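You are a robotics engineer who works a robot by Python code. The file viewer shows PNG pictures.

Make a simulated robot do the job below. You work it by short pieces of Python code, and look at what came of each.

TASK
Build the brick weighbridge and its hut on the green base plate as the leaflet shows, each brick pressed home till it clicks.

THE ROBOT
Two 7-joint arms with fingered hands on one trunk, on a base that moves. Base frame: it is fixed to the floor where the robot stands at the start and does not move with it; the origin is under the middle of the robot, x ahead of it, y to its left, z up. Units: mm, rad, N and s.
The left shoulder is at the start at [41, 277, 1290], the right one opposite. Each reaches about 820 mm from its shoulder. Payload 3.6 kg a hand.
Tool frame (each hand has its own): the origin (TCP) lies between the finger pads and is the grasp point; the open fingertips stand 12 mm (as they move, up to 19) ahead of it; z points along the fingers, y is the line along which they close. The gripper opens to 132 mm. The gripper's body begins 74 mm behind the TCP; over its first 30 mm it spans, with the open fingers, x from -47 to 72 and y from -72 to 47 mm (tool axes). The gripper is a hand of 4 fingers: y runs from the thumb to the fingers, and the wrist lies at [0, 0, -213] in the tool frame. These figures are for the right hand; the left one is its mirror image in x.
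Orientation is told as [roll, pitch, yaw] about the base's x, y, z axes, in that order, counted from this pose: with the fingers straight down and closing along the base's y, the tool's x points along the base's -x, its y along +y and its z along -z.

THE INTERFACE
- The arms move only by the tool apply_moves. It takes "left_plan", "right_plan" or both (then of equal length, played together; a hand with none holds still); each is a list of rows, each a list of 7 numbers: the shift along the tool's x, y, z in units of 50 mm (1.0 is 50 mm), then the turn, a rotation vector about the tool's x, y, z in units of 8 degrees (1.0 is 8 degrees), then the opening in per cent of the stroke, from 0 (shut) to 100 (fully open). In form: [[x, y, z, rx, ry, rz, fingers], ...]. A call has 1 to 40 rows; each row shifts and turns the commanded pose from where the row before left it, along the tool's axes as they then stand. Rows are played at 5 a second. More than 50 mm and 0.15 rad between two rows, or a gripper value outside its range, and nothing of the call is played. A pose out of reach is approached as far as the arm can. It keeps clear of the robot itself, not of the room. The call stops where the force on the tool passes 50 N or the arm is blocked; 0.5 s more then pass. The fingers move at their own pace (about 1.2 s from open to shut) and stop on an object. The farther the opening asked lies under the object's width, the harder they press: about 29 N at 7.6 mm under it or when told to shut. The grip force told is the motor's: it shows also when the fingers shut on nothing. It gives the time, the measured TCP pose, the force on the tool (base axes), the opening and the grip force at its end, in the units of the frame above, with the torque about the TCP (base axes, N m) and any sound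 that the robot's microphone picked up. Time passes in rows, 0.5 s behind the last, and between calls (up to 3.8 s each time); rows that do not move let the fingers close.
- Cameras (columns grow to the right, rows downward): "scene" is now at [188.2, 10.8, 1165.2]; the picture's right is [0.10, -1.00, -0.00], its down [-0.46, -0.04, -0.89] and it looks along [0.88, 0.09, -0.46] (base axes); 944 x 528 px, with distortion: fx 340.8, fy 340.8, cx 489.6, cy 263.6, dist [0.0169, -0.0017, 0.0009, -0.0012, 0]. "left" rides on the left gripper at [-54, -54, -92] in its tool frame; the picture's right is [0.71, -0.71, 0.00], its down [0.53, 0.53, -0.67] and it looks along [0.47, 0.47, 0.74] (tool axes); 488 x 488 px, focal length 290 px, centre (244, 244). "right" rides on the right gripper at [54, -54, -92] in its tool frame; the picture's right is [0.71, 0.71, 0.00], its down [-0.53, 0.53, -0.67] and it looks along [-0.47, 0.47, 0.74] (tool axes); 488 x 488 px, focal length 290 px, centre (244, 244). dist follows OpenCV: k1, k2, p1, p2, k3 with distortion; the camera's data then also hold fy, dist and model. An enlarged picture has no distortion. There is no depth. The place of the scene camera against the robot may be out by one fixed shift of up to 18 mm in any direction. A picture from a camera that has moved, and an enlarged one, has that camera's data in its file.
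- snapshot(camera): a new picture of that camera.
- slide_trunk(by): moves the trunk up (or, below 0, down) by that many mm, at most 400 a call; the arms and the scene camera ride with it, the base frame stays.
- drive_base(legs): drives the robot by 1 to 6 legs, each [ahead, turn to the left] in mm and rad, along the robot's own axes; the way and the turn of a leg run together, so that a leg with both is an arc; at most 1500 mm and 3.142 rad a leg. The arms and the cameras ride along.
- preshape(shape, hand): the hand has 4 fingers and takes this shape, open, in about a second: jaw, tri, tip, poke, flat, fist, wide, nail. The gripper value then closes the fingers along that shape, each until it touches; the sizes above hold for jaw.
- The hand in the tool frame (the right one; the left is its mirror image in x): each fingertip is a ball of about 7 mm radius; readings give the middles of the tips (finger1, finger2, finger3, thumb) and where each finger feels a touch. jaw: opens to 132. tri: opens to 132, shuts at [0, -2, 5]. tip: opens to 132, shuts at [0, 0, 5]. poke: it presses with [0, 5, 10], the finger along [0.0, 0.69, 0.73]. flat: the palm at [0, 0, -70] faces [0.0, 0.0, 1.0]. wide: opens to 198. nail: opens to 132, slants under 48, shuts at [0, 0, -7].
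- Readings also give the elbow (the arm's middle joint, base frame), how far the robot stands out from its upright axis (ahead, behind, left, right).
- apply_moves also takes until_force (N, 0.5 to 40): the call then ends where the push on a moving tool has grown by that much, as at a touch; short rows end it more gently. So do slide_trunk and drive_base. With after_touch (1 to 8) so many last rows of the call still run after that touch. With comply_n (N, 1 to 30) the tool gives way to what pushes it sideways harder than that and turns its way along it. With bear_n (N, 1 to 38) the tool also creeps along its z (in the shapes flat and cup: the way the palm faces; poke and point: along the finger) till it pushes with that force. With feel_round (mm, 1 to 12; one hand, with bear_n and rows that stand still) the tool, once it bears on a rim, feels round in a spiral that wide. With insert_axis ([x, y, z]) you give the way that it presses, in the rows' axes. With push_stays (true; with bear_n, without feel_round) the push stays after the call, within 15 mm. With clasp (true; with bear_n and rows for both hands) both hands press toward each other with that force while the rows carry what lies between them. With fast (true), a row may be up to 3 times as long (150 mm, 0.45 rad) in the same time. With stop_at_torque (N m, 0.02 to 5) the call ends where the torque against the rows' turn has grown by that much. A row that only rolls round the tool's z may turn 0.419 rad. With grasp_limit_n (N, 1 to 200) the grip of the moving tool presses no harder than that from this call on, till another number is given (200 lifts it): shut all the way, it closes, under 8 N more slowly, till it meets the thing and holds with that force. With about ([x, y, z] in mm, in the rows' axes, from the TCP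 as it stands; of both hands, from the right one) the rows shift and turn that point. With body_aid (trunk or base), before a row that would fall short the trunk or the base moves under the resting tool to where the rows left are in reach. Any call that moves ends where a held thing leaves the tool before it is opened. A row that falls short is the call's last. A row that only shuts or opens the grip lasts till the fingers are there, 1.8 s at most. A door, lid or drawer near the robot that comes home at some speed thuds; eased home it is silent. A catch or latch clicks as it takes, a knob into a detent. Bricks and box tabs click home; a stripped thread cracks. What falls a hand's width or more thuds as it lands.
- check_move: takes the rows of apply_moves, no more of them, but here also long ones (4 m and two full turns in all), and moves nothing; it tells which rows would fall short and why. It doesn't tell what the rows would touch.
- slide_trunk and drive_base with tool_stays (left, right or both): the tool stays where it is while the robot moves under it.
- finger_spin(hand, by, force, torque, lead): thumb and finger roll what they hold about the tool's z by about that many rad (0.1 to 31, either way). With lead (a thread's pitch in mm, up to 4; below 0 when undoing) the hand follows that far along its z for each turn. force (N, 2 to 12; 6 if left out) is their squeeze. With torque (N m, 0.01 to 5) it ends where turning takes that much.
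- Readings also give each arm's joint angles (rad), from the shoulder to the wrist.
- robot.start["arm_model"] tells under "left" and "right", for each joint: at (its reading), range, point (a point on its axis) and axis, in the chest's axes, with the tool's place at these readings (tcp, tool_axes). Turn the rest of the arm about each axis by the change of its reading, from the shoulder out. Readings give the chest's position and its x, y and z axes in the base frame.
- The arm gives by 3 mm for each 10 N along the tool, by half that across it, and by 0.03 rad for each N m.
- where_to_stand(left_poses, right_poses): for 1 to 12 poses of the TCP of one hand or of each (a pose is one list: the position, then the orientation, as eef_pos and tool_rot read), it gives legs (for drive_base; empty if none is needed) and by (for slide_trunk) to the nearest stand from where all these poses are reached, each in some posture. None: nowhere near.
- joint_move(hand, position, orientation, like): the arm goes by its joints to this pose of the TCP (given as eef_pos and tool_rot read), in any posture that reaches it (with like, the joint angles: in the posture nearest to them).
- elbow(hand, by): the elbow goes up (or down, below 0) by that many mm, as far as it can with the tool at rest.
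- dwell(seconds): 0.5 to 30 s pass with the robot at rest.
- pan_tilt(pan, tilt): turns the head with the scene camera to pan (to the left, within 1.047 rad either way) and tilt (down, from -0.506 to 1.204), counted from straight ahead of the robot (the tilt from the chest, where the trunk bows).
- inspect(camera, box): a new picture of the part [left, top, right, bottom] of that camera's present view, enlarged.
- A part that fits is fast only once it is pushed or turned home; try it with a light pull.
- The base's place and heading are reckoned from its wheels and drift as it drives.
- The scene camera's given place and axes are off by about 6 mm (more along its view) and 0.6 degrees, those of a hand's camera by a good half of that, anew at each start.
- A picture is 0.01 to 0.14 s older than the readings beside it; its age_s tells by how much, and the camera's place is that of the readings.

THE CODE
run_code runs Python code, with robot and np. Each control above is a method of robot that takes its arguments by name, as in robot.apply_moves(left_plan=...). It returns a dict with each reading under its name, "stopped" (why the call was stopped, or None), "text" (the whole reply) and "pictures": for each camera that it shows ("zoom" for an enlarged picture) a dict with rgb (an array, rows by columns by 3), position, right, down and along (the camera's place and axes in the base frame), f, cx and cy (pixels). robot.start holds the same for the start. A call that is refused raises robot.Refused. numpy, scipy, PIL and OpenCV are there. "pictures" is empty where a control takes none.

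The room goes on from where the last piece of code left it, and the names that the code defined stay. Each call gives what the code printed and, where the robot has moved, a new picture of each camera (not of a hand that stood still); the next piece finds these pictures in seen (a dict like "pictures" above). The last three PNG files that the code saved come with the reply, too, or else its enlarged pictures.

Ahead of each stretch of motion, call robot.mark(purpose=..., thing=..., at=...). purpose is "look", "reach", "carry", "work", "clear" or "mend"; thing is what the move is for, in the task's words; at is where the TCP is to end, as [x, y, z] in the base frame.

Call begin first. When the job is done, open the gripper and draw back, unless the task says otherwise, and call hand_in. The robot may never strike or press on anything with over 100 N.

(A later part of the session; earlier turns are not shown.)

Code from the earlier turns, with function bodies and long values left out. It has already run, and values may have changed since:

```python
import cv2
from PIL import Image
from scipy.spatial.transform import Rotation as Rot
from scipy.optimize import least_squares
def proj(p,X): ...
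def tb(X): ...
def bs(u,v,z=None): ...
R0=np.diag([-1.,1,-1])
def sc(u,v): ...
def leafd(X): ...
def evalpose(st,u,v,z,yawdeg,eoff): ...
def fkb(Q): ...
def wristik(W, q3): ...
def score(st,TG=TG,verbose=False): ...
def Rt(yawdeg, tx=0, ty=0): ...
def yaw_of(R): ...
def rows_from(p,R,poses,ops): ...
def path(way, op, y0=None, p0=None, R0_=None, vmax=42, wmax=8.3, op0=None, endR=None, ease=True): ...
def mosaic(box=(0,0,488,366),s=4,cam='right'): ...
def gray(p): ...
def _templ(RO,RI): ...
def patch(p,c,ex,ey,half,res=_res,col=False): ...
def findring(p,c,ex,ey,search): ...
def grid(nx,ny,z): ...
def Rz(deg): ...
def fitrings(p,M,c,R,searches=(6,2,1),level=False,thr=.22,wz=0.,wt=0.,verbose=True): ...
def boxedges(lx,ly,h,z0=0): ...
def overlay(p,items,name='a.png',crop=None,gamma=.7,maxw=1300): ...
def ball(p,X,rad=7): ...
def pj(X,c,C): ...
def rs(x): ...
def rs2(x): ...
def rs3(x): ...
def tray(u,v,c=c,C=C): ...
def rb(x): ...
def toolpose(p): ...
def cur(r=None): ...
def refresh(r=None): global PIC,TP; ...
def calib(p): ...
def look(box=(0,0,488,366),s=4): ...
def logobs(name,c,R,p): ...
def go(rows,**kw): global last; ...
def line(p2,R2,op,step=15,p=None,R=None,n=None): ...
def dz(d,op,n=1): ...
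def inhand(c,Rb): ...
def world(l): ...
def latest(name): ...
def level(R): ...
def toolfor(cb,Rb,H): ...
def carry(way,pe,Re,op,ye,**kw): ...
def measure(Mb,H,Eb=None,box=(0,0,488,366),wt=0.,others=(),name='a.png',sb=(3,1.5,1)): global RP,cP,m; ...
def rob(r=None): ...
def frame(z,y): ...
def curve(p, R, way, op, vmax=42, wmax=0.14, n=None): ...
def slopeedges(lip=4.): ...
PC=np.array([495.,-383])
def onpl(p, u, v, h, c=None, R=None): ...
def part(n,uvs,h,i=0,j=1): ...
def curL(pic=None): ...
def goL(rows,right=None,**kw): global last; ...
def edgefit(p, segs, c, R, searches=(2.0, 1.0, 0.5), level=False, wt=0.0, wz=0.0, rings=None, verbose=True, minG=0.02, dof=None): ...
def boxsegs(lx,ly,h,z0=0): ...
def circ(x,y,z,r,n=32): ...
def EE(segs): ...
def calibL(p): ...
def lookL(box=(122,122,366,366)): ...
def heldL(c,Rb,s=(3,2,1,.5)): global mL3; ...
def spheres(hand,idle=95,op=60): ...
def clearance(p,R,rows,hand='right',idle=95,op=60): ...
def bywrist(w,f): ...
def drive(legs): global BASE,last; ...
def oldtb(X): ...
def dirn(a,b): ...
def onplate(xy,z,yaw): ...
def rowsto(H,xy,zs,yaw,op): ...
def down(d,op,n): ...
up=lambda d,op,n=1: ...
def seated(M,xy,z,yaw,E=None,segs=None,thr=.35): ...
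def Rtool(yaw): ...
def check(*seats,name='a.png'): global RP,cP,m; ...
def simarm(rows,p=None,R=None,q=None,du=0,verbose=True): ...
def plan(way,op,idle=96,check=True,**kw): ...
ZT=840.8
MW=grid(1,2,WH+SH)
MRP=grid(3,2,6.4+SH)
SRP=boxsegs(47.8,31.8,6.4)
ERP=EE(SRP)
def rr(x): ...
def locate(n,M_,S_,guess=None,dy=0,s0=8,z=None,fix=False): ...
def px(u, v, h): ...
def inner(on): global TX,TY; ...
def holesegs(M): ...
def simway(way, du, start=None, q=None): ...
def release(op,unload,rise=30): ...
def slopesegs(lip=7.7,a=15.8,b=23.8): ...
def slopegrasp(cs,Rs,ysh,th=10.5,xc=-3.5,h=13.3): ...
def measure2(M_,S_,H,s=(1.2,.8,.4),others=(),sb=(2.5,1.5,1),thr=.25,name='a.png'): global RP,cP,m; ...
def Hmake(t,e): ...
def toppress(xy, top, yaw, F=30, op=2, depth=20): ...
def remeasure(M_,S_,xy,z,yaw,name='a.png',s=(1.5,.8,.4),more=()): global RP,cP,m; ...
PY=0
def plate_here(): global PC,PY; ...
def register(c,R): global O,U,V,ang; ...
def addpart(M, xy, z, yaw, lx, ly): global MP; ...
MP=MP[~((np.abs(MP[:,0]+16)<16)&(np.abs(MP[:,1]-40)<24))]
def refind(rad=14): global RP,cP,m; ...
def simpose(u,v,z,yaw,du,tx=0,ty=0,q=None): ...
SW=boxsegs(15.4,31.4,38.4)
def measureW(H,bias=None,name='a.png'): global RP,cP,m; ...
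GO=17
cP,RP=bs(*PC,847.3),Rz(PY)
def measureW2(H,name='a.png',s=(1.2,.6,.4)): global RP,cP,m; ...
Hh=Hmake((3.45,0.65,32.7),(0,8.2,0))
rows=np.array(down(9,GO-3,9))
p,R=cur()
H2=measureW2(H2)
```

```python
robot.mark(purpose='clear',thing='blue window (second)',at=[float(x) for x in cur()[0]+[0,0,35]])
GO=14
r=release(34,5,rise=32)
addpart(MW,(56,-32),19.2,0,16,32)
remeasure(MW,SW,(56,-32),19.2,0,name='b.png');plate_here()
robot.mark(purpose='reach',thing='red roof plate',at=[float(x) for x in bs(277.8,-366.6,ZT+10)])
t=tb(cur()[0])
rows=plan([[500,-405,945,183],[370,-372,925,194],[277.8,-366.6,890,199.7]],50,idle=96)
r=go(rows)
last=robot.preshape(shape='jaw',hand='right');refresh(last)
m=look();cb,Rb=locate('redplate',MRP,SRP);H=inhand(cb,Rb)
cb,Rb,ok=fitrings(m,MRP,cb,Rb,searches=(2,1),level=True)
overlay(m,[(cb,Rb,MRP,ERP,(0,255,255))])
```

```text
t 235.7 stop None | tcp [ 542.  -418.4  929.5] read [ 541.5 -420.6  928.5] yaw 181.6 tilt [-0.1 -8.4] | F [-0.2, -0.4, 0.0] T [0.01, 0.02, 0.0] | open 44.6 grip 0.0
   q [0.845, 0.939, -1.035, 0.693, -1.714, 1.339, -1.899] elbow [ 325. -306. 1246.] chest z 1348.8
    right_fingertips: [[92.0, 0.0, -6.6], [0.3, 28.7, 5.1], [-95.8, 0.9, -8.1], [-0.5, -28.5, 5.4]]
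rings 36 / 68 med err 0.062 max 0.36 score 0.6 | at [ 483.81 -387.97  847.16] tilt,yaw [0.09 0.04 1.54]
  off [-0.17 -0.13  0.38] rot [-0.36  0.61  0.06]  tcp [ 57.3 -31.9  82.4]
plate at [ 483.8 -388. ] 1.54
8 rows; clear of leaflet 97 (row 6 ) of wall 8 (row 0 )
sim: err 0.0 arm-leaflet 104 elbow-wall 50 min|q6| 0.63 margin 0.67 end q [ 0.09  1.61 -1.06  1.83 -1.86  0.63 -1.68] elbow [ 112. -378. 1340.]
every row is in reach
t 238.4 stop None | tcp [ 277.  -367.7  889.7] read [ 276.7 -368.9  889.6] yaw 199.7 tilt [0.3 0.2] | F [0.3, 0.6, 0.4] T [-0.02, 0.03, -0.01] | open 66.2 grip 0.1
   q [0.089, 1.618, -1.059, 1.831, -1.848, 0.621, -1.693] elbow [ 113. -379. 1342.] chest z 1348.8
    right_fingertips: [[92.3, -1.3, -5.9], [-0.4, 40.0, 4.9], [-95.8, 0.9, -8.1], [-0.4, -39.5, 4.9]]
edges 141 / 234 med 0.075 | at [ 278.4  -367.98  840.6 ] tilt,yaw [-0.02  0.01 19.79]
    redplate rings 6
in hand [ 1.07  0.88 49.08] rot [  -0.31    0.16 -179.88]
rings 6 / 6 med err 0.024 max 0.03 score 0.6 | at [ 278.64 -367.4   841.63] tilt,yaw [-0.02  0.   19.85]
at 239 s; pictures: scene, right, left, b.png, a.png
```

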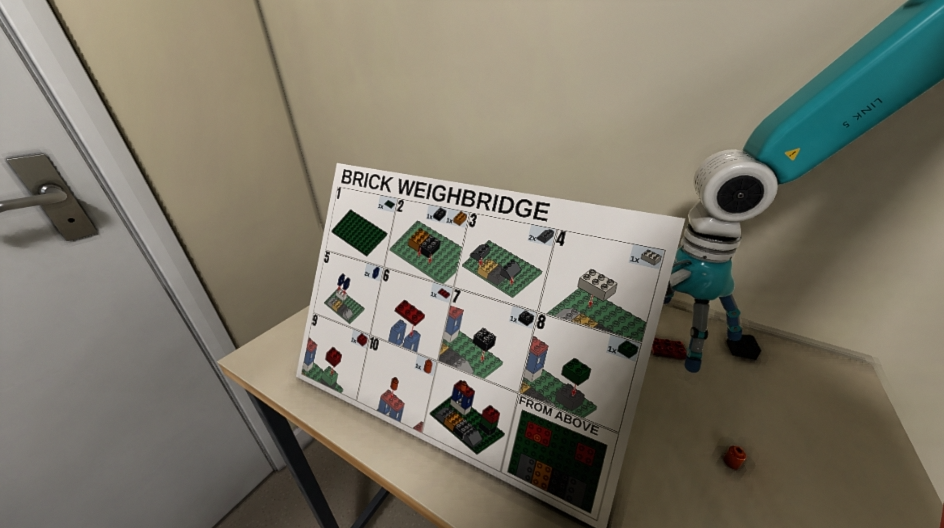

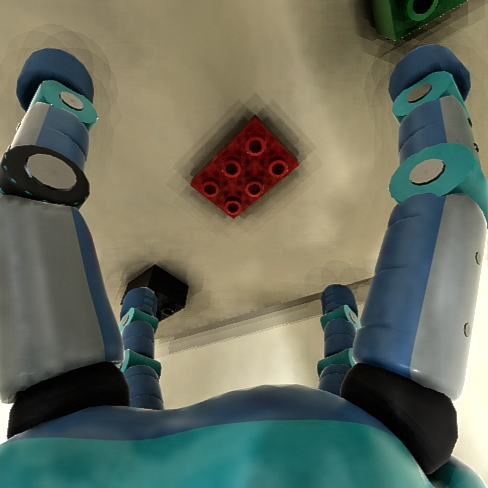

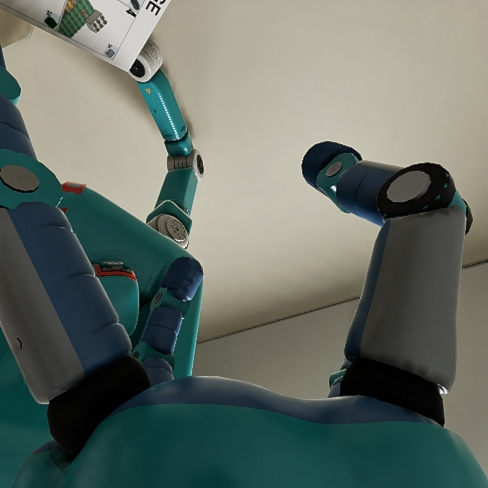

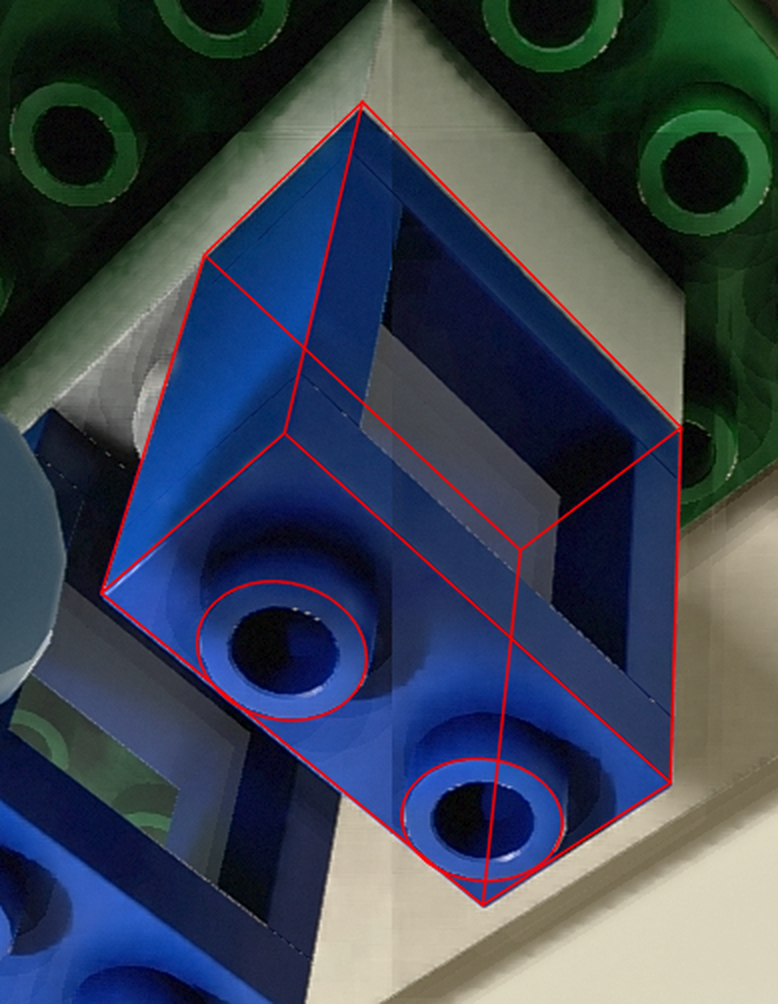

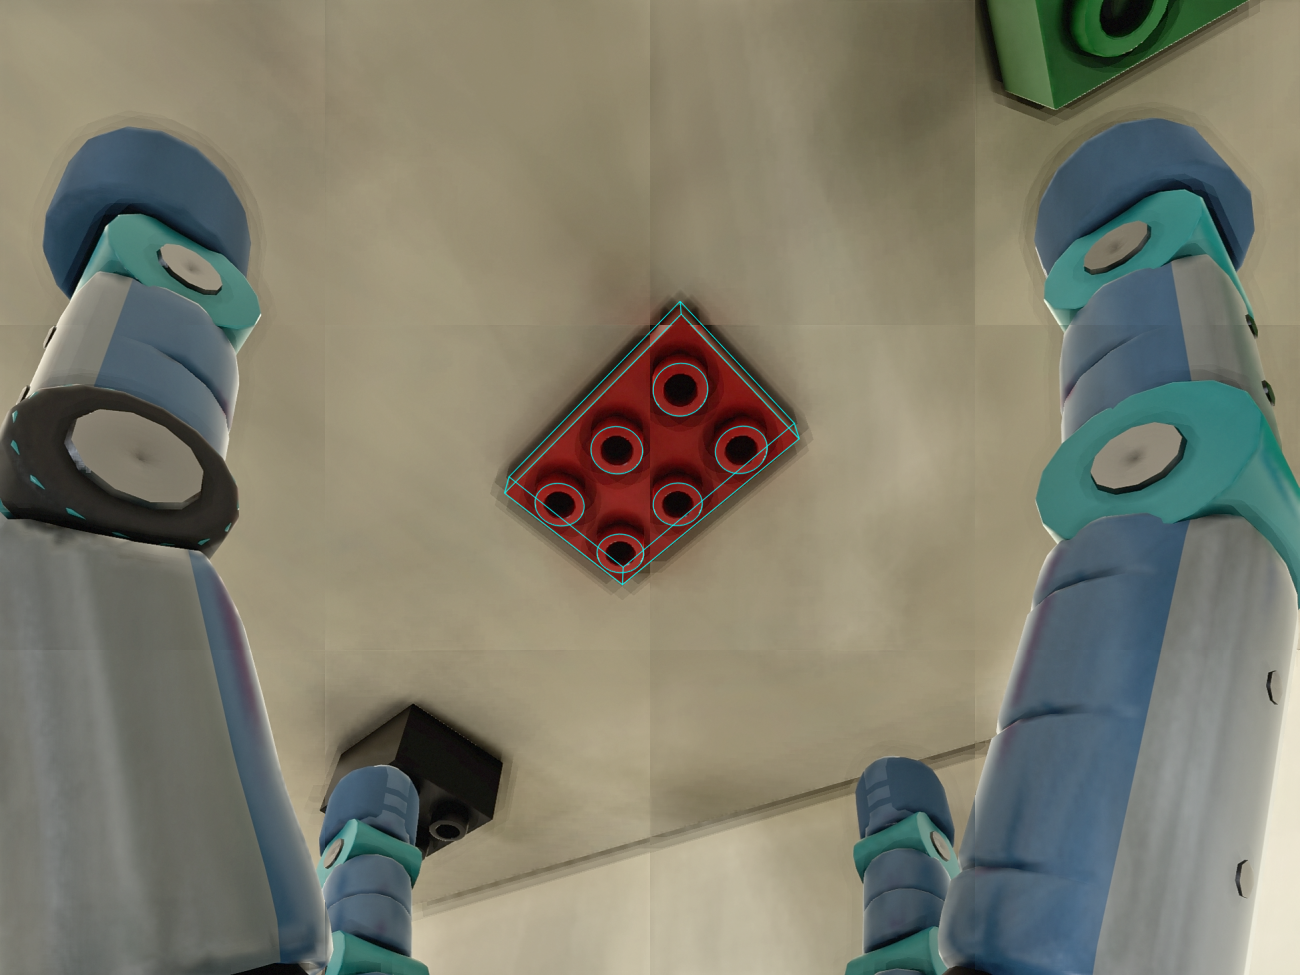

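```python
Hh=Hmake((0,0,21),(0,0,180));Rb=level(Rb)
pe,Re=toolfor(cb,Rb,Hh)
r=go(line(pe,Re,45,n=4)+[[0,0,0,0,0,0,45]])
m=look();cb,Rb,ok=fitrings(m,MRP,cb,Rb,searches=(4,2,1),level=True);H=inhand(cb,Rb)
p,R=cur();rows=rows_from(p,R,[toolfor(cb,level(Rb),Hmake((0,0,h),(0,0,180))) for h in (17,14,12.5,11.5,10.5,9.5,8.5,7.5)],[45]*8)
r=go(rows,until_force=2.5)
m=look();cb,Rb,ok=fitrings(m,MRP,cb,Rb,searches=(4,2,1),level=True);H=inhand(cb,Rb)
```

```text
t 240.8 stop None | tcp [ 278.9 -365.4  862.1] read [ 279.2 -366.3  861. ] yaw 199.6 tilt [-0.3 -0.4] | F [0.5, -0.1, 0.8] T [0.0, 0.02, 0.0] | open 63.0 grip 0.0
   q [0.096, 1.529, -1.072, 1.759, -1.915, 0.635, -1.67] elbow [ 116. -379. 1311.] chest z 1348.8
    right_fingertips: [[37.5, -0.5, 5.5], [-0.5, 38.2, 6.0], [-36.4, 0.0, 5.8], [-0.1, -39.9, 6.0]]
rings 6 / 6 med err 0.024 max 0.04 score 0.57 | at [ 277.71 -366.22  841.61] tilt,yaw [-0.01  0.   19.73]
in hand [-1.24  0.24 20.49] rot [   0.26   -0.36 -179.88]
t 242.3 stop stopped in row 5 (right hand): the force on the tool changed by as much as was asked; the commanded pose now lies on the row's line, as far along as the tool got | tcp [ 279.  -367.5  853.7] read [ 277.7 -368.8  853.3] yaw 199.7 tilt [-0.2  0.1] | F [0.2, 1.2, 1.6] T [-0.01, 0.02, 0.01] | open 59.0 grip 0.0
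   q [0.091, 1.51, -1.075, 1.73, -1.909, 0.616, -1.691] elbow [ 117. -375. 1308.] chest z 1348.8
    right_fingertips: [[36.7, -0.1, 5.0], [0.4, 36.0, 5.0], [-36.2, -0.5, 4.5], [0.0, -36.3, 4.8]]
    right_touch: [-, [-1.3, 35.8, 13.0], [-36.4, -1.4, 13.1], -]
    stopped in row 5 (right hand): the force on the tool changed by as much as was asked; the commanded pose now lies on the row's line, as far along as the tool got
rings 6 / 6 med err 0.021 max 0.03 score 0.57 | at [ 279.39 -366.52  841.07] tilt,yaw [-0.01  0.   19.84]
in hand [ 0.63 -0.84 12.62] rot [   0.19    0.11 -179.85]
at 242 s; pictures: scene, right, 1183_zoom.png, 1184_zoom.png, 1185_zoom.png
```

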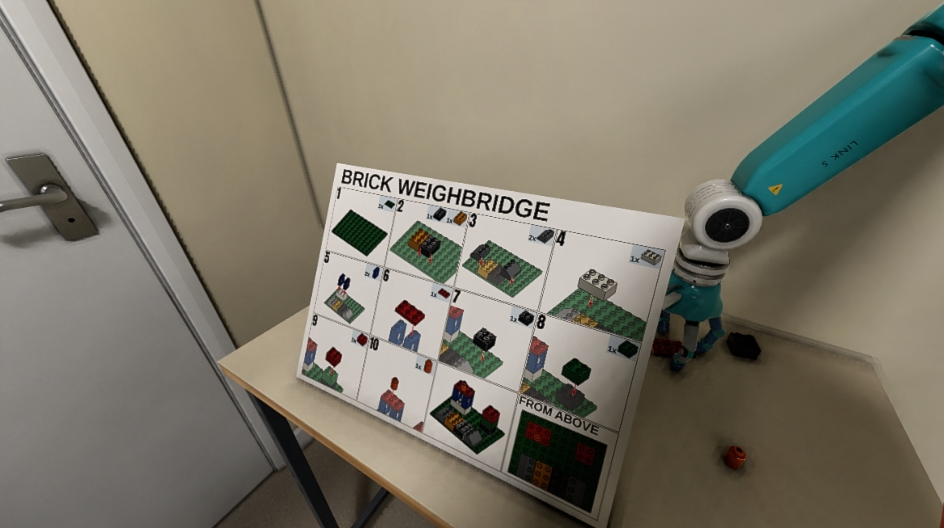

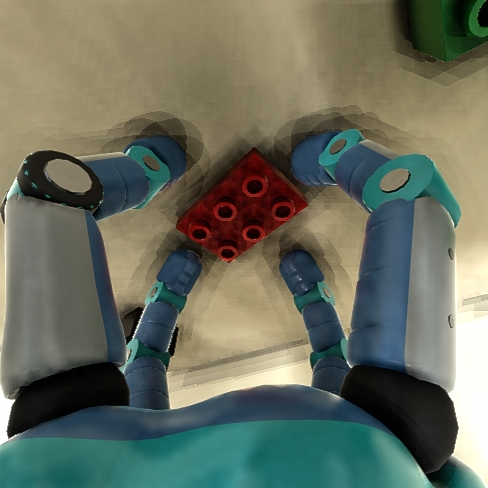

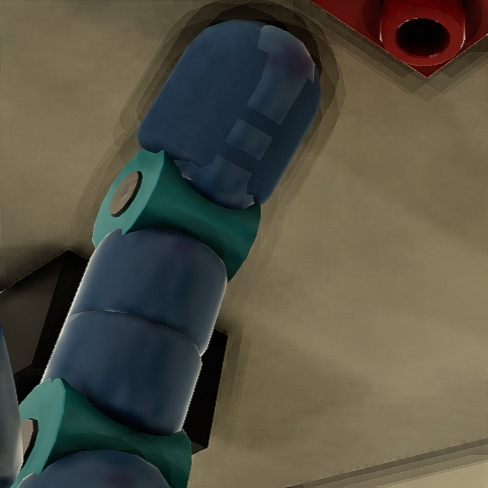

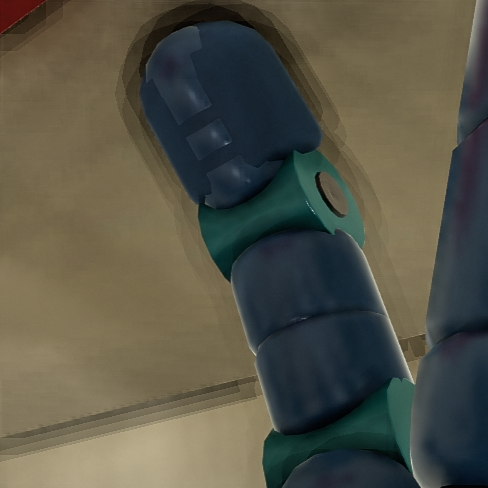

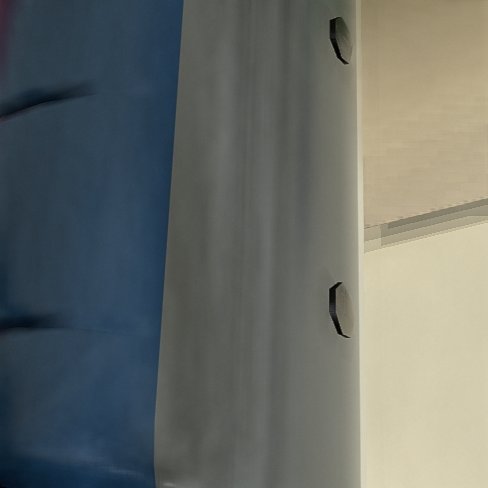

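```python
GO=17
r=go([[0,0,0,0,0,0,GO]]*4,grasp_limit_n=7,bear_n=2)
m=look();cb,Rb,ok=fitrings(m,MRP,cb,Rb,searches=(4,2,1));Hh=inhand(cb,Rb)
overlay(m,[(cb,Rb,MRP,ERP,(0,255,255))],crop='auto');im=Image.open('a.png');im.resize((im.width*2,im.height*2),Image.LANCZOS).save('a.png')
```

```text
t 244.2 stop None | tcp [ 278.2 -366.8  857.1] read [ 277.4 -368.1  855.9] yaw 199.7 tilt [-0.1  0.1] | F [0.8, 0.0, 2.0] T [-0.02, 0.0, -0.01] | open 35.5 grip 7.2
   q [0.091, 1.52, -1.073, 1.74, -1.904, 0.616, -1.689] elbow [ 113. -376. 1310.] chest z 1348.7
    right_mean force: [-0.48, -0.39, 4.94]
    right_fingertips: [[23.5, -0.1, 5.0], [0.4, 15.3, 1.5], [-24.7, 0.1, 4.9], [-0.2, -18.2, 3.0]]
    right_touch: [[22.3, -0.1, 11.3], [0.5, 11.9, 6.3], [-23.7, -1.0, 10.2], [0.0, -13.2, 5.9]]
rings 6 / 6 med err 0.04 max 0.08 score 0.41 | at [ 277.46 -366.48  841.63] tilt,yaw [-0.04 -0.46 20.1 ]
in hand [-0.56 -0.61 15.43] rot [   0.09   -0.4  -179.57]
at 244 s; pictures: scene, right, a.png
```

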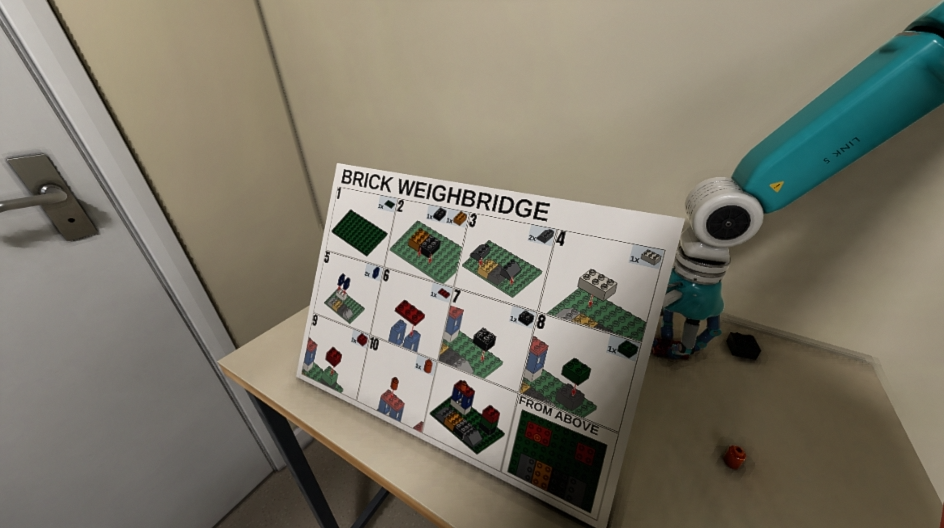

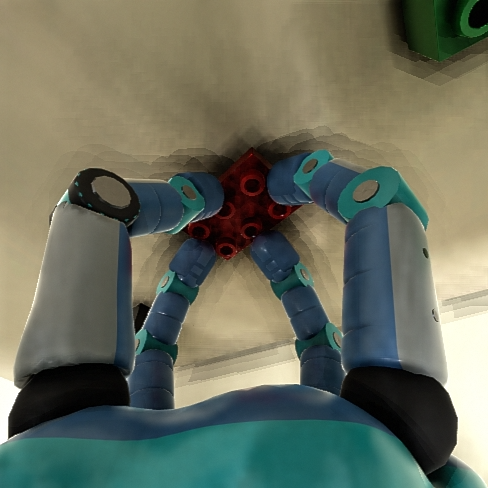

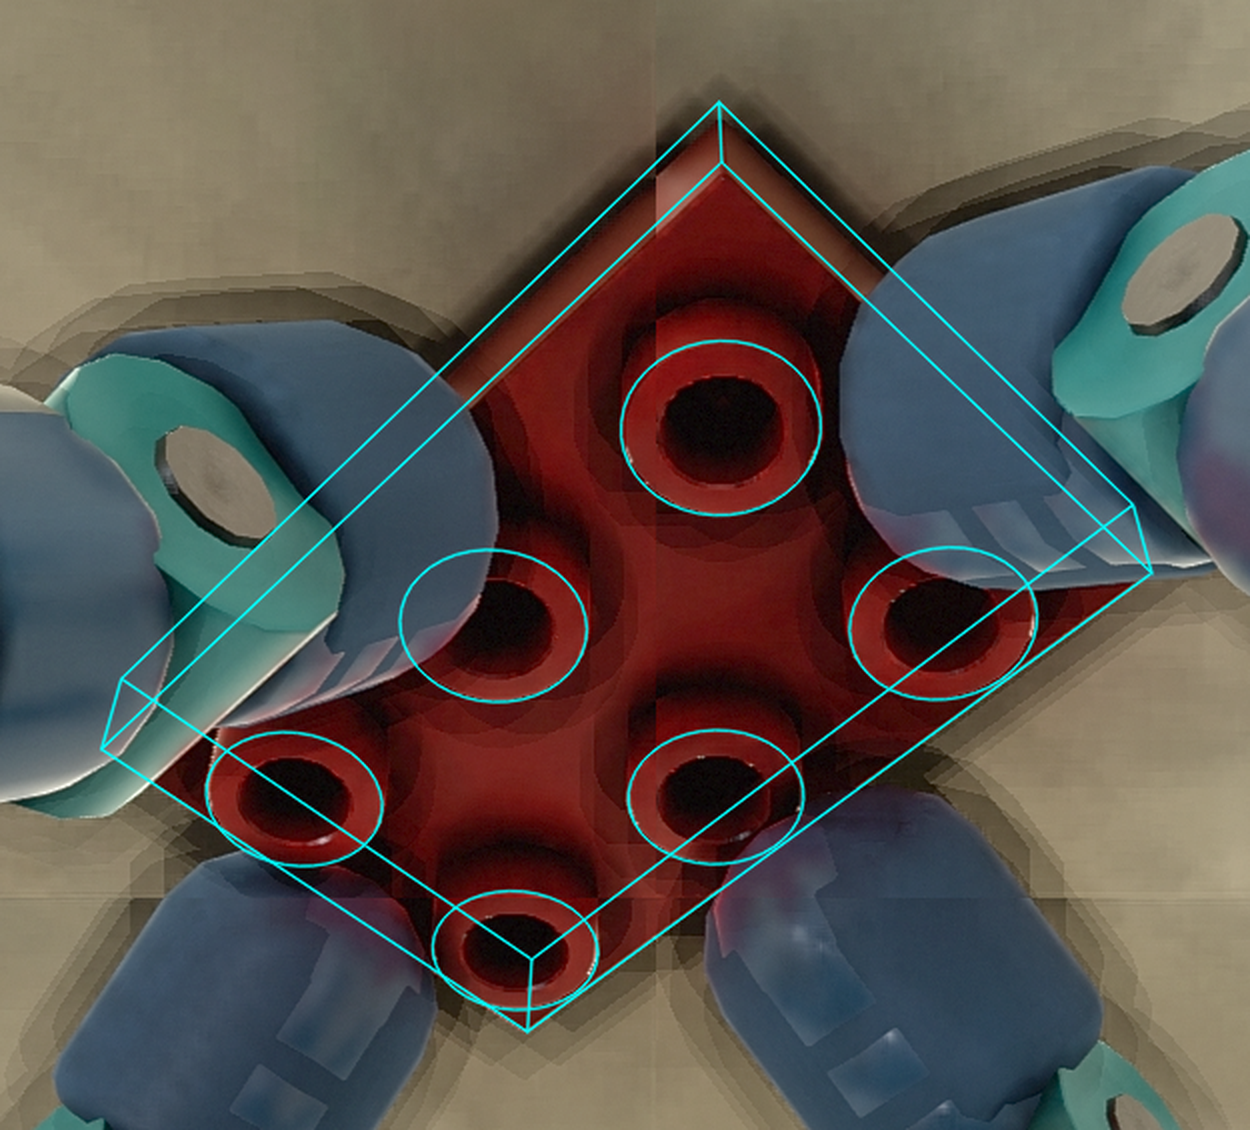

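```python
robot.mark(purpose='carry',thing='red roof plate',at=[float(x) for x in cP+RP@[40,-32,57.6+15]])
r=go(up(11,GO,3)+[[0,0,0,0,0,0,GO]]*2)
m=look();p,R=cur();cb,Rb,ok=fitrings(m,MRP,p+R@Hh[0],R@Hh[1],searches=(6,3,1));H2=inhand(cb,Rb)
overlay(m,[(cb,Rb,MRP,ERP,(0,255,255))],crop='auto');im=Image.open('a.png');im.resize((im.width*2,im.height*2),Image.LANCZOS).save('a.png')
```

```text
t 245.2 stop None | tcp [ 277.4 -367.5  867.4] read [ 277.7 -368.   867. ] yaw 199.7 tilt [-0.1  0. ] | F [-0.6, -0.2, 0.0] T [0.0, 0.01, 0.01] | open 35.6 grip 6.8
   q [0.089, 1.552, -1.066, 1.773, -1.895, 0.621, -1.682] elbow [ 112. -378. 1320.] chest z 1348.7
    right_mean force: [0.19, -0.35, 0.19]
    right_fingertips: [[23.5, -0.1, 5.0], [0.4, 15.3, 1.5], [-24.7, 0.1, 4.9], [-0.2, -18.2, 3.0]]
    right_touch: [[22.6, 0.1, 12.5], [0.2, 12.2, 6.5], [-23.6, -1.3, 12.6], -]
rings 6 / 6 med err 0.058 max 0.23 score 0.36 | at [ 276.85 -367.11  851.76] tilt,yaw [-0.11 -0.62 20.23]
in hand [-0.41 -0.62 15.63] rot [   0.01   -0.59 -179.48]
at 245 s; pictures: scene, right, a.png
```

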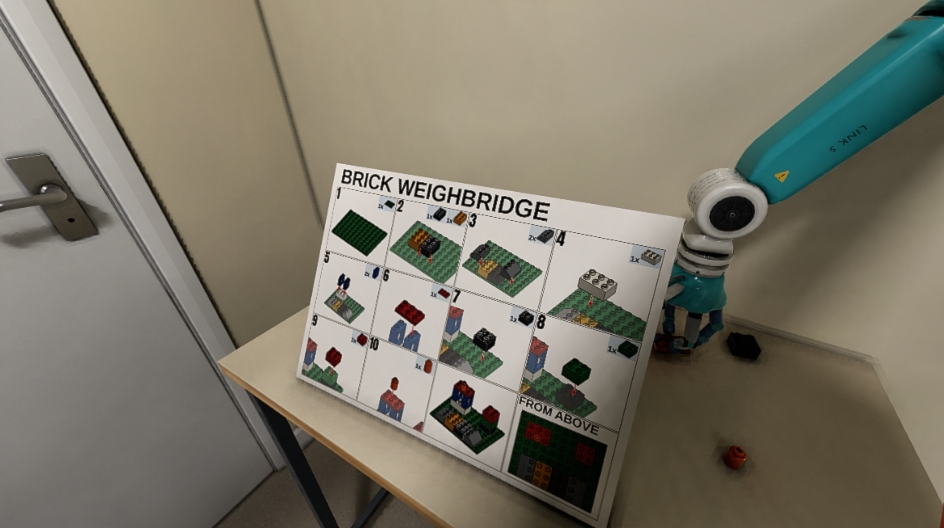

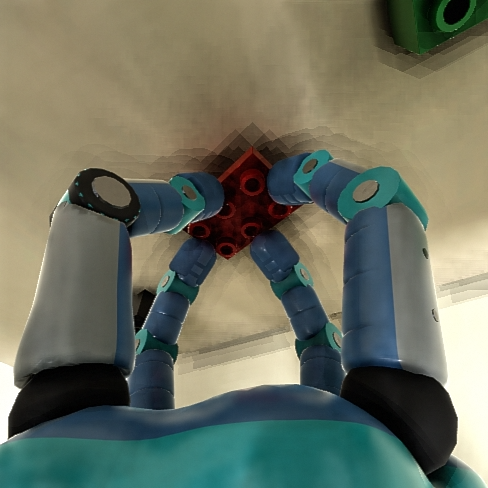

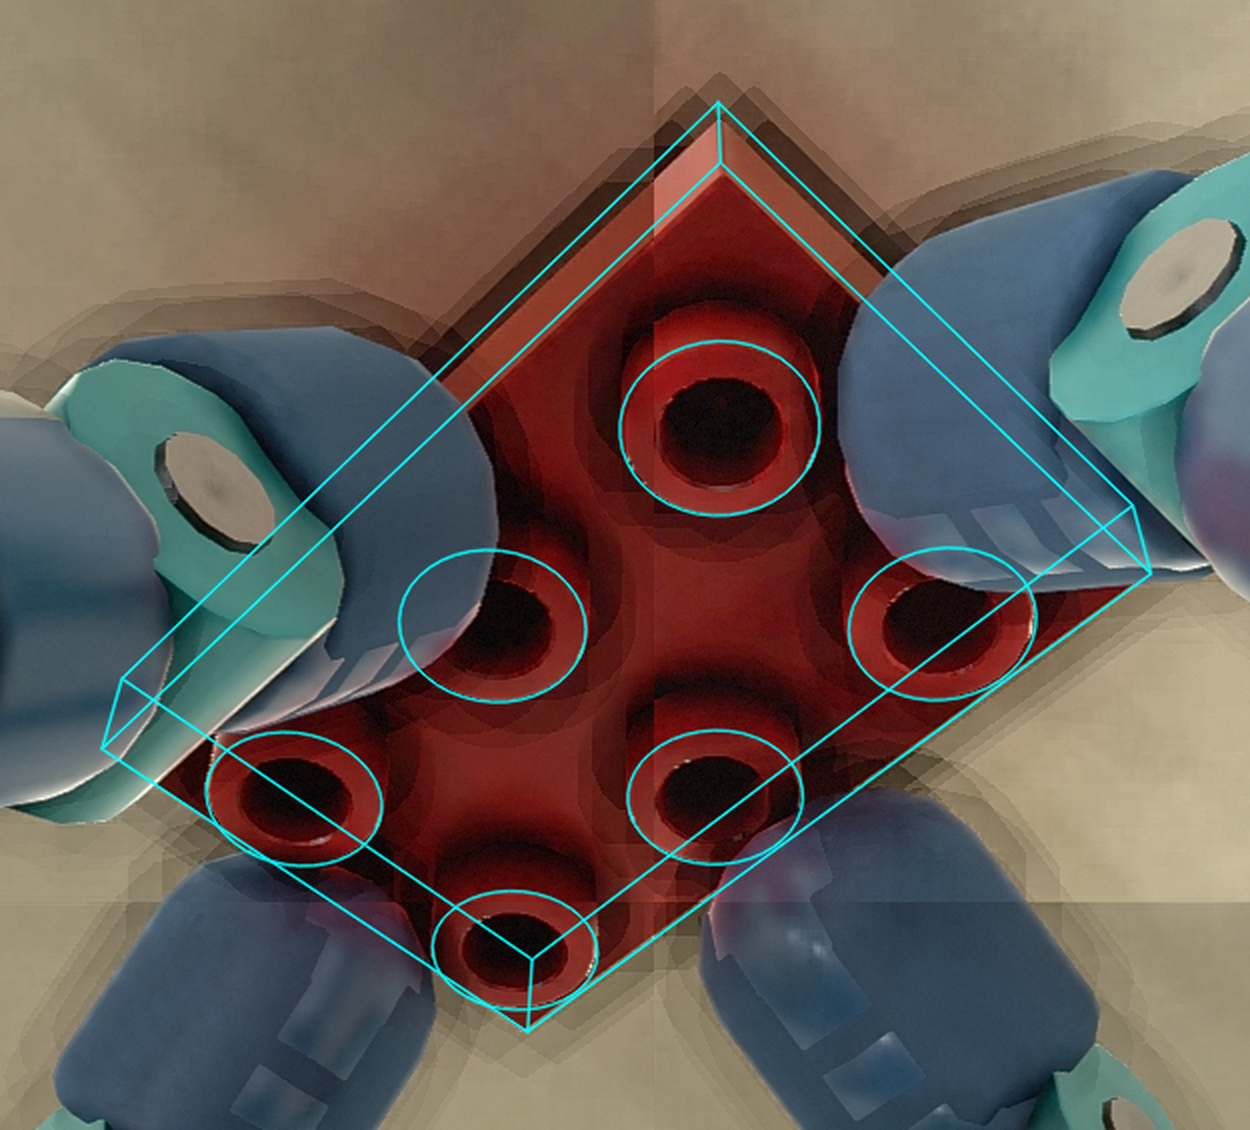

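```python
m_old=m
last=robot.dwell(seconds=2);refresh(last);print(last['right_opening'],last['right_grip_force'],last['right_fingertips'],last.get('right_touch'))
m=look();p,R=cur();cb,Rb,ok=fitrings(m,MRP,p+R@H2[0],R@H2[1],searches=(3,1));H3=inhand(cb,Rb)
a=gray(m_old)[640:940,880:1130].astype(np.float32);b=gray(m)[640:940,880:1130].astype(np.float32)
print(cv2.phaseCorrelate(a,b))
```

```text
35.6 7.4 [[23.5, -0.1, 5.0], [0.4, 15.3, 1.5], [-24.7, 0.1, 4.9], [-0.2, -18.2, 3.0]] [[22.9, -0.2, 12.2], [-0.2, 12.3, 6.2], [-24.4, -1.2, 13.0], None]
rings 6 / 6 med err 0.049 max 0.23 score 0.36 | at [ 276.9  -367.25  851.65] tilt,yaw [-0.08 -0.63 20.25]
in hand [-0.42 -0.63 15.63] rot [   0.04   -0.6  -179.46]
((-0.0065664374275797854, -0.0007410687077253897), 0.9937061341349284)
at 247 s; pictures: scene, 1228_zoom.png, 1229_zoom.png, 1230_zoom.png
```

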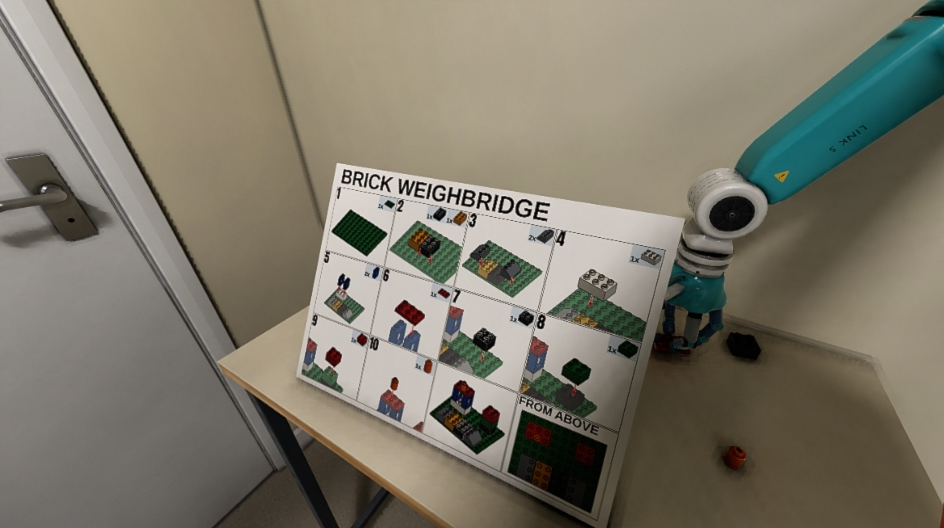

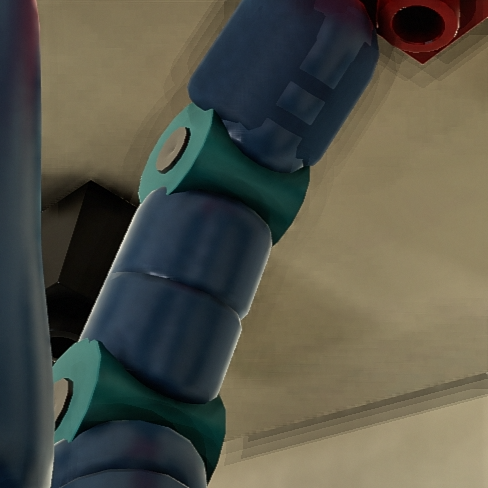

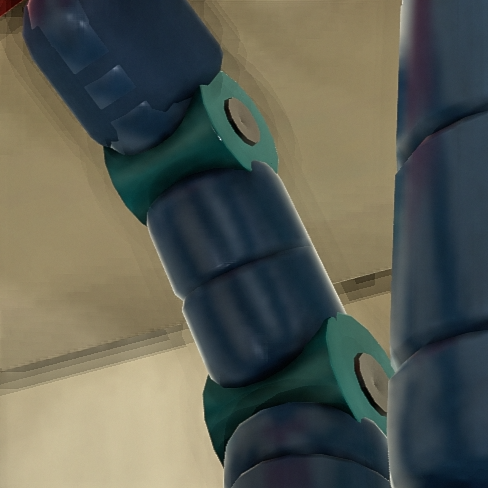

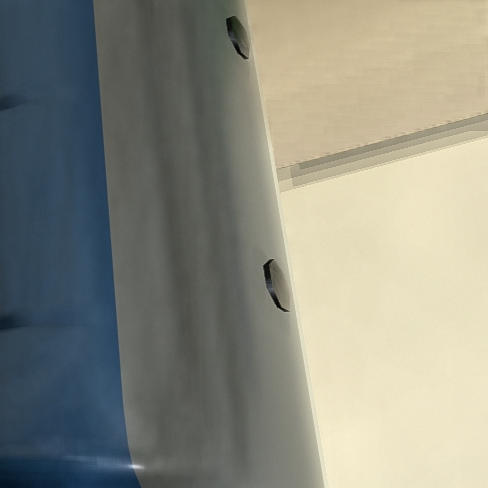

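```python
Hh=H3;cP,RP=bs(*PC,847.3),Rz(PY)
pe,Re=toolfor(*onplate((40,-32),57.6+11,0),Hh);e=tb(pe);t=tb(cur()[0]);ye=(yaw_of(Re)+90)%360-90;print(e,ye)
rows=plan([[310,-380,890,197],[420,-410,932,187],[e[0]-20,e[1],e[2]+6,ye],[e[0],e[1],e[2],ye]],GO,idle=30,endR=Re,vmax=24)
r=go(rows)
cb,Rb,H2=measure(MRP,Hh,ERP)
```

```text
[ 525.246 -419.481  931.53 ] 181.0053615565065
13 rows; clear of leaflet 105 (row 0 ) of wall 10 (row 12 )
sim: err 0.0 arm-leaflet 110 elbow-wall 49 min|q6| 0.65 margin 0.75 end q [ 0.71  1.11 -0.99  1.01 -1.68  1.19 -1.77] elbow [ 272. -341. 1257.]
every row is in reach
t 249.2 stop stopped in row 8 (right hand): the held thing left the tool; the commanded pose is now the measured one | tcp [ 391.8 -404.4  927.7] read [ 392.8 -403.7  926.1] yaw 189.4 tilt [ 0.  -0.2] | F [-0.1, 0.1, -0.3] T [0.05, 0.0, -0.01] | open 26.5 grip 6.9
   q [0.356, 1.471, -0.963, 1.567, -1.66, 0.951, -1.726] elbow [ 161. -379. 1311.] chest z 1349.0
    right_fingertips: [[10.4, 0.2, 0.4], [0.0, 11.9, 0.4], [-11.8, 0.5, 1.4], [0.1, -14.1, 1.9]]
    stopped in row 8 (right hand): the held thing left the tool; the commanded pose is now the measured one
rings 30 / 68 med err 0.043 max 0.26 score 0.63 | at [ 481.76 -390.23  847.43] tilt,yaw [0.17 0.2  1.38]
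no rings [0.   0.   0.   0.   0.   0.22]
in hand [-2.06 -2.2  15.64] rot [   0.04   -0.6  -179.46]
on plate [-92.93  -9.88  64.37] rot [-0.12 -0.61  8.53]
at 249 s; pictures: scene, right, left, a.png
```

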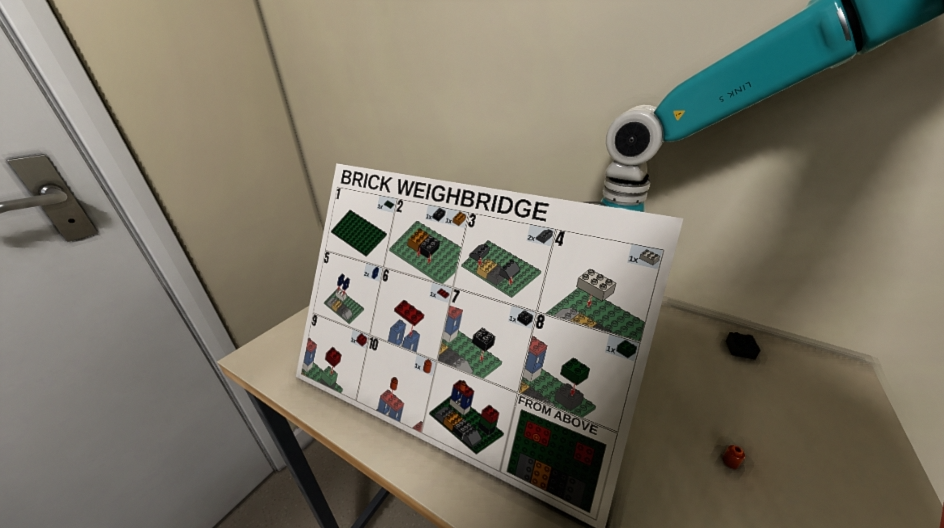

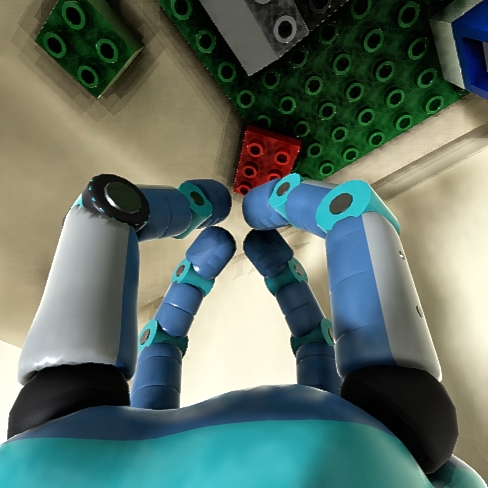

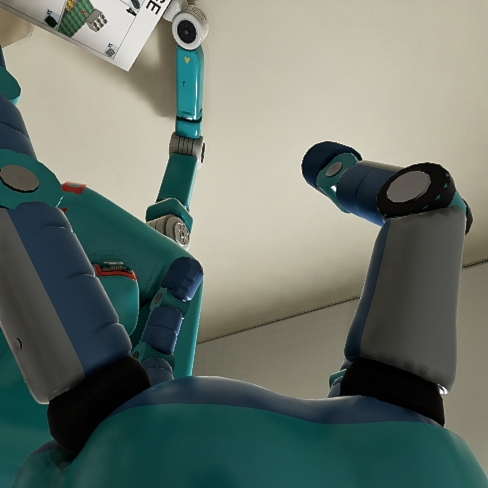

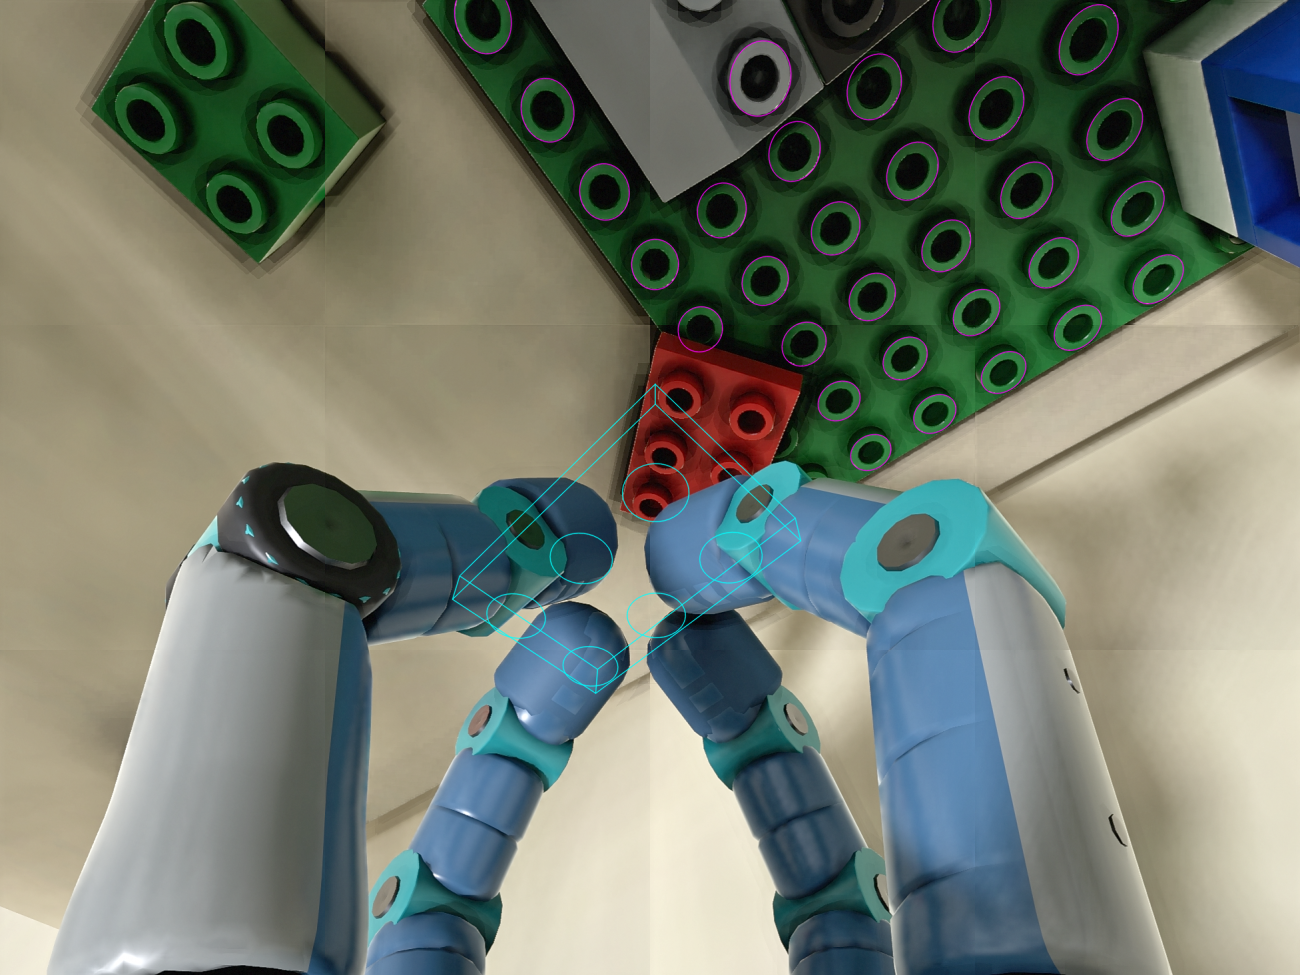

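```python
k=m['rgb'].shape[1]/1300
uv=np.array([(680,400),(752,419),(663,457),(729,473),(650,504)])*k
Mm=np.array([[16,8,10.9],[16,-8,10.9],[0,8,10.9],[0,-8,10.9],[-16,8,10.9]])
def res(x): return (proj(m,x[:3]+Mm@(Rot.from_rotvec(x[3:]).as_matrix()@Rz(50)).T)-uv).ravel()
o=least_squares(res,np.r_[bs(400,-420,847),0,0,0]);c=o.x[:3];R_=Rot.from_rotvec(o.x[3:]).as_matrix()@Rz(50)
print(np.round(tb(c),1),np.round(Rot.from_matrix(Rz(0).T@R_).as_euler('xyz',degrees=True),1),np.abs(o.fun).max())
cb,Rb,ok=fitrings(m,MRP,c,R_,searches=(2,1))
SRP=boxsegs(47.4,31.4,6.4);ERP=EE(SRP)
cb,Rb=edgefit(m,SRP,cb,Rb,searches=(1,.6,.4),rings=MRP)
for x,y in [(24,16),(24,-16),(-24,16),(-24,-16),(0,16),(0,-16)]:
    X=cb+Rb@[x,y,0];print((x,y),np.round(tb(X),1),np.round(RP.T@(X-cP),1))
overlay(m,[(cb,Rb,MRP,ERP,(0,255,255))],crop='auto');im=Image.open('a.png');im.resize((im.width*2,im.height*2),Image.LANCZOS).save('a.png')
```

```text
[ 395.7 -422.6  846.5] [ -4.4 -13.6  42.1] 1.3382562533893179
rings 5 / 6 med err 0.028 max 0.05 score 0.67 | at [ 396.51 -423.36  849.1 ] tilt,yaw [-10.68 -11.71  43.33]
edges 75 / 185 med 0.141 | at [ 396.84 -422.8   850.13] tilt,yaw [-10.66 -12.69  43.58]
(24, 16) [ 403.4 -394.8  852.5] [-78.4  -2.7   4.8]
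(24, -16) [ 424.2 -418.5  858.3] [-58.3 -26.8  10.7]
(-24, 16) [ 369.5 -427.1  842. ] [-113.1  -34.2   -5.8]
(-24, -16) [ 390.2 -450.8  847.7] [-92.9 -58.3   0.2]
(0, 16) [ 386.5 -411.   847.2] [-95.8 -18.4  -0.5]
(0, -16) [ 407.2 -434.6  853. ] [-75.6 -42.6   5.4]
at 249 s; pictures: a.png
```

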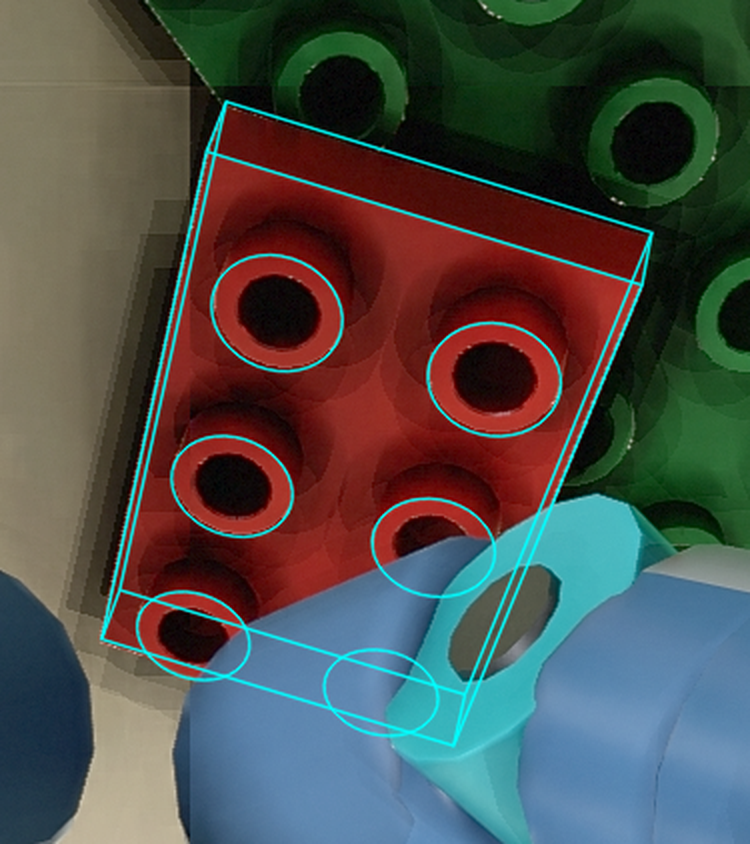

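```python
robot.mark(purpose='mend',thing='red roof plate (pick up again)',at=[float(x) for x in cb+Rb@[0,0,10]])
cR,RR=cb.copy(),Rb.copy()
def roofgrasp(c,R_,h,x=1.2,y=-4,roll=1.):
    Rg=R_@Rot.from_euler('x',roll,degrees=True).as_matrix()@Rot.from_euler('z',180,degrees=True).as_matrix()@R0
    return c+R_@[x,y,h]-5*Rg[:,2],Rg
pe,Re=roofgrasp(cR,RR,24);print(tb(pe),yaw_of(Re),Rz(0).T@Re[:,2])
p,R=cur();rows,_=curve(p,R,[(pe,Re)],42,vmax=20,wmax=.12)
clearance(p,R,rows,'right',36,56);simarm(rows);print(robot.check_move(right_plan=rows)['text'].split('\n')[0])
r=go(rows)
m=look();cP,RP,ok=fitrings(m,MP,cP,RP,searches=(5,3,1.5,1),thr=.35)
cb,Rb,ok=fitrings(m,MRP,cR,RR,searches=(5,2,1));H=inhand(cb,Rb)
for x,y in [(24,16),(24,-16),(-24,16),(-24,-16)]:
    X=cb+Rb@[x,y,0];print((x,y),np.round(RP.T@(X-cP),1))
overlay(m,[(cb,Rb,MRP,ERP,(0,255,255))])
```

```text
[ 392.104 -425.439  878.93 ] -136.4247357304783 [ 0.273  0.028 -0.962]
clear of leaflet 134 (row 0 ) of wall 5 (row 6 )
sim: err 0.0 arm-leaflet 138 elbow-wall 51 min|q6| 0.54 margin 0.44 end q [ 0.17  1.42 -0.92  1.44 -1.52  0.54 -2.56] elbow [ 134. -373. 1285.]
every row is in reach
t 251.6 stop None | tcp [ 393.6 -423.3  878.3] read [ 393.6 -423.8  876.1] yaw 223.6 tilt [-9.9 12.9] | F [-0.5, -0.2, -0.6] T [-0.02, -0.01, 0.0] | open 54.3 grip 0.0
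   q [0.164, 1.419, -0.918, 1.447, -1.524, 0.529, -2.553] elbow [ 135. -371. 1282.] chest z 1349.6
    right_fingertips: [[35.9, 0.5, 5.5], [-0.3, 34.3, 6.0], [-33.8, -0.2, 5.1], [0.0, -34.2, 5.2]]
rings 24 / 68 med err 0.091 max 0.23 score 0.54 | at [ 482.26 -389.14  847.68] tilt,yaw [0.   0.03 1.42]
rings 6 / 6 med err 0.029 max 0.05 score 0.61 | at [ 396.98 -422.22  849.07] tilt,yaw [-10.31 -11.99  43.28]
in hand [-3.41 -3.51 29.04] rot [ -0.44   0.94 179.88]
(24, 16) [-78.7  -3.2   3.5]
(24, -16) [-58.5 -27.4   9.1]
(-24, 16) [-113.6  -34.5   -6.5]
(-24, -16) [-93.5 -58.8  -0.8]
at 252 s; pictures: scene, right, left, a.png
```

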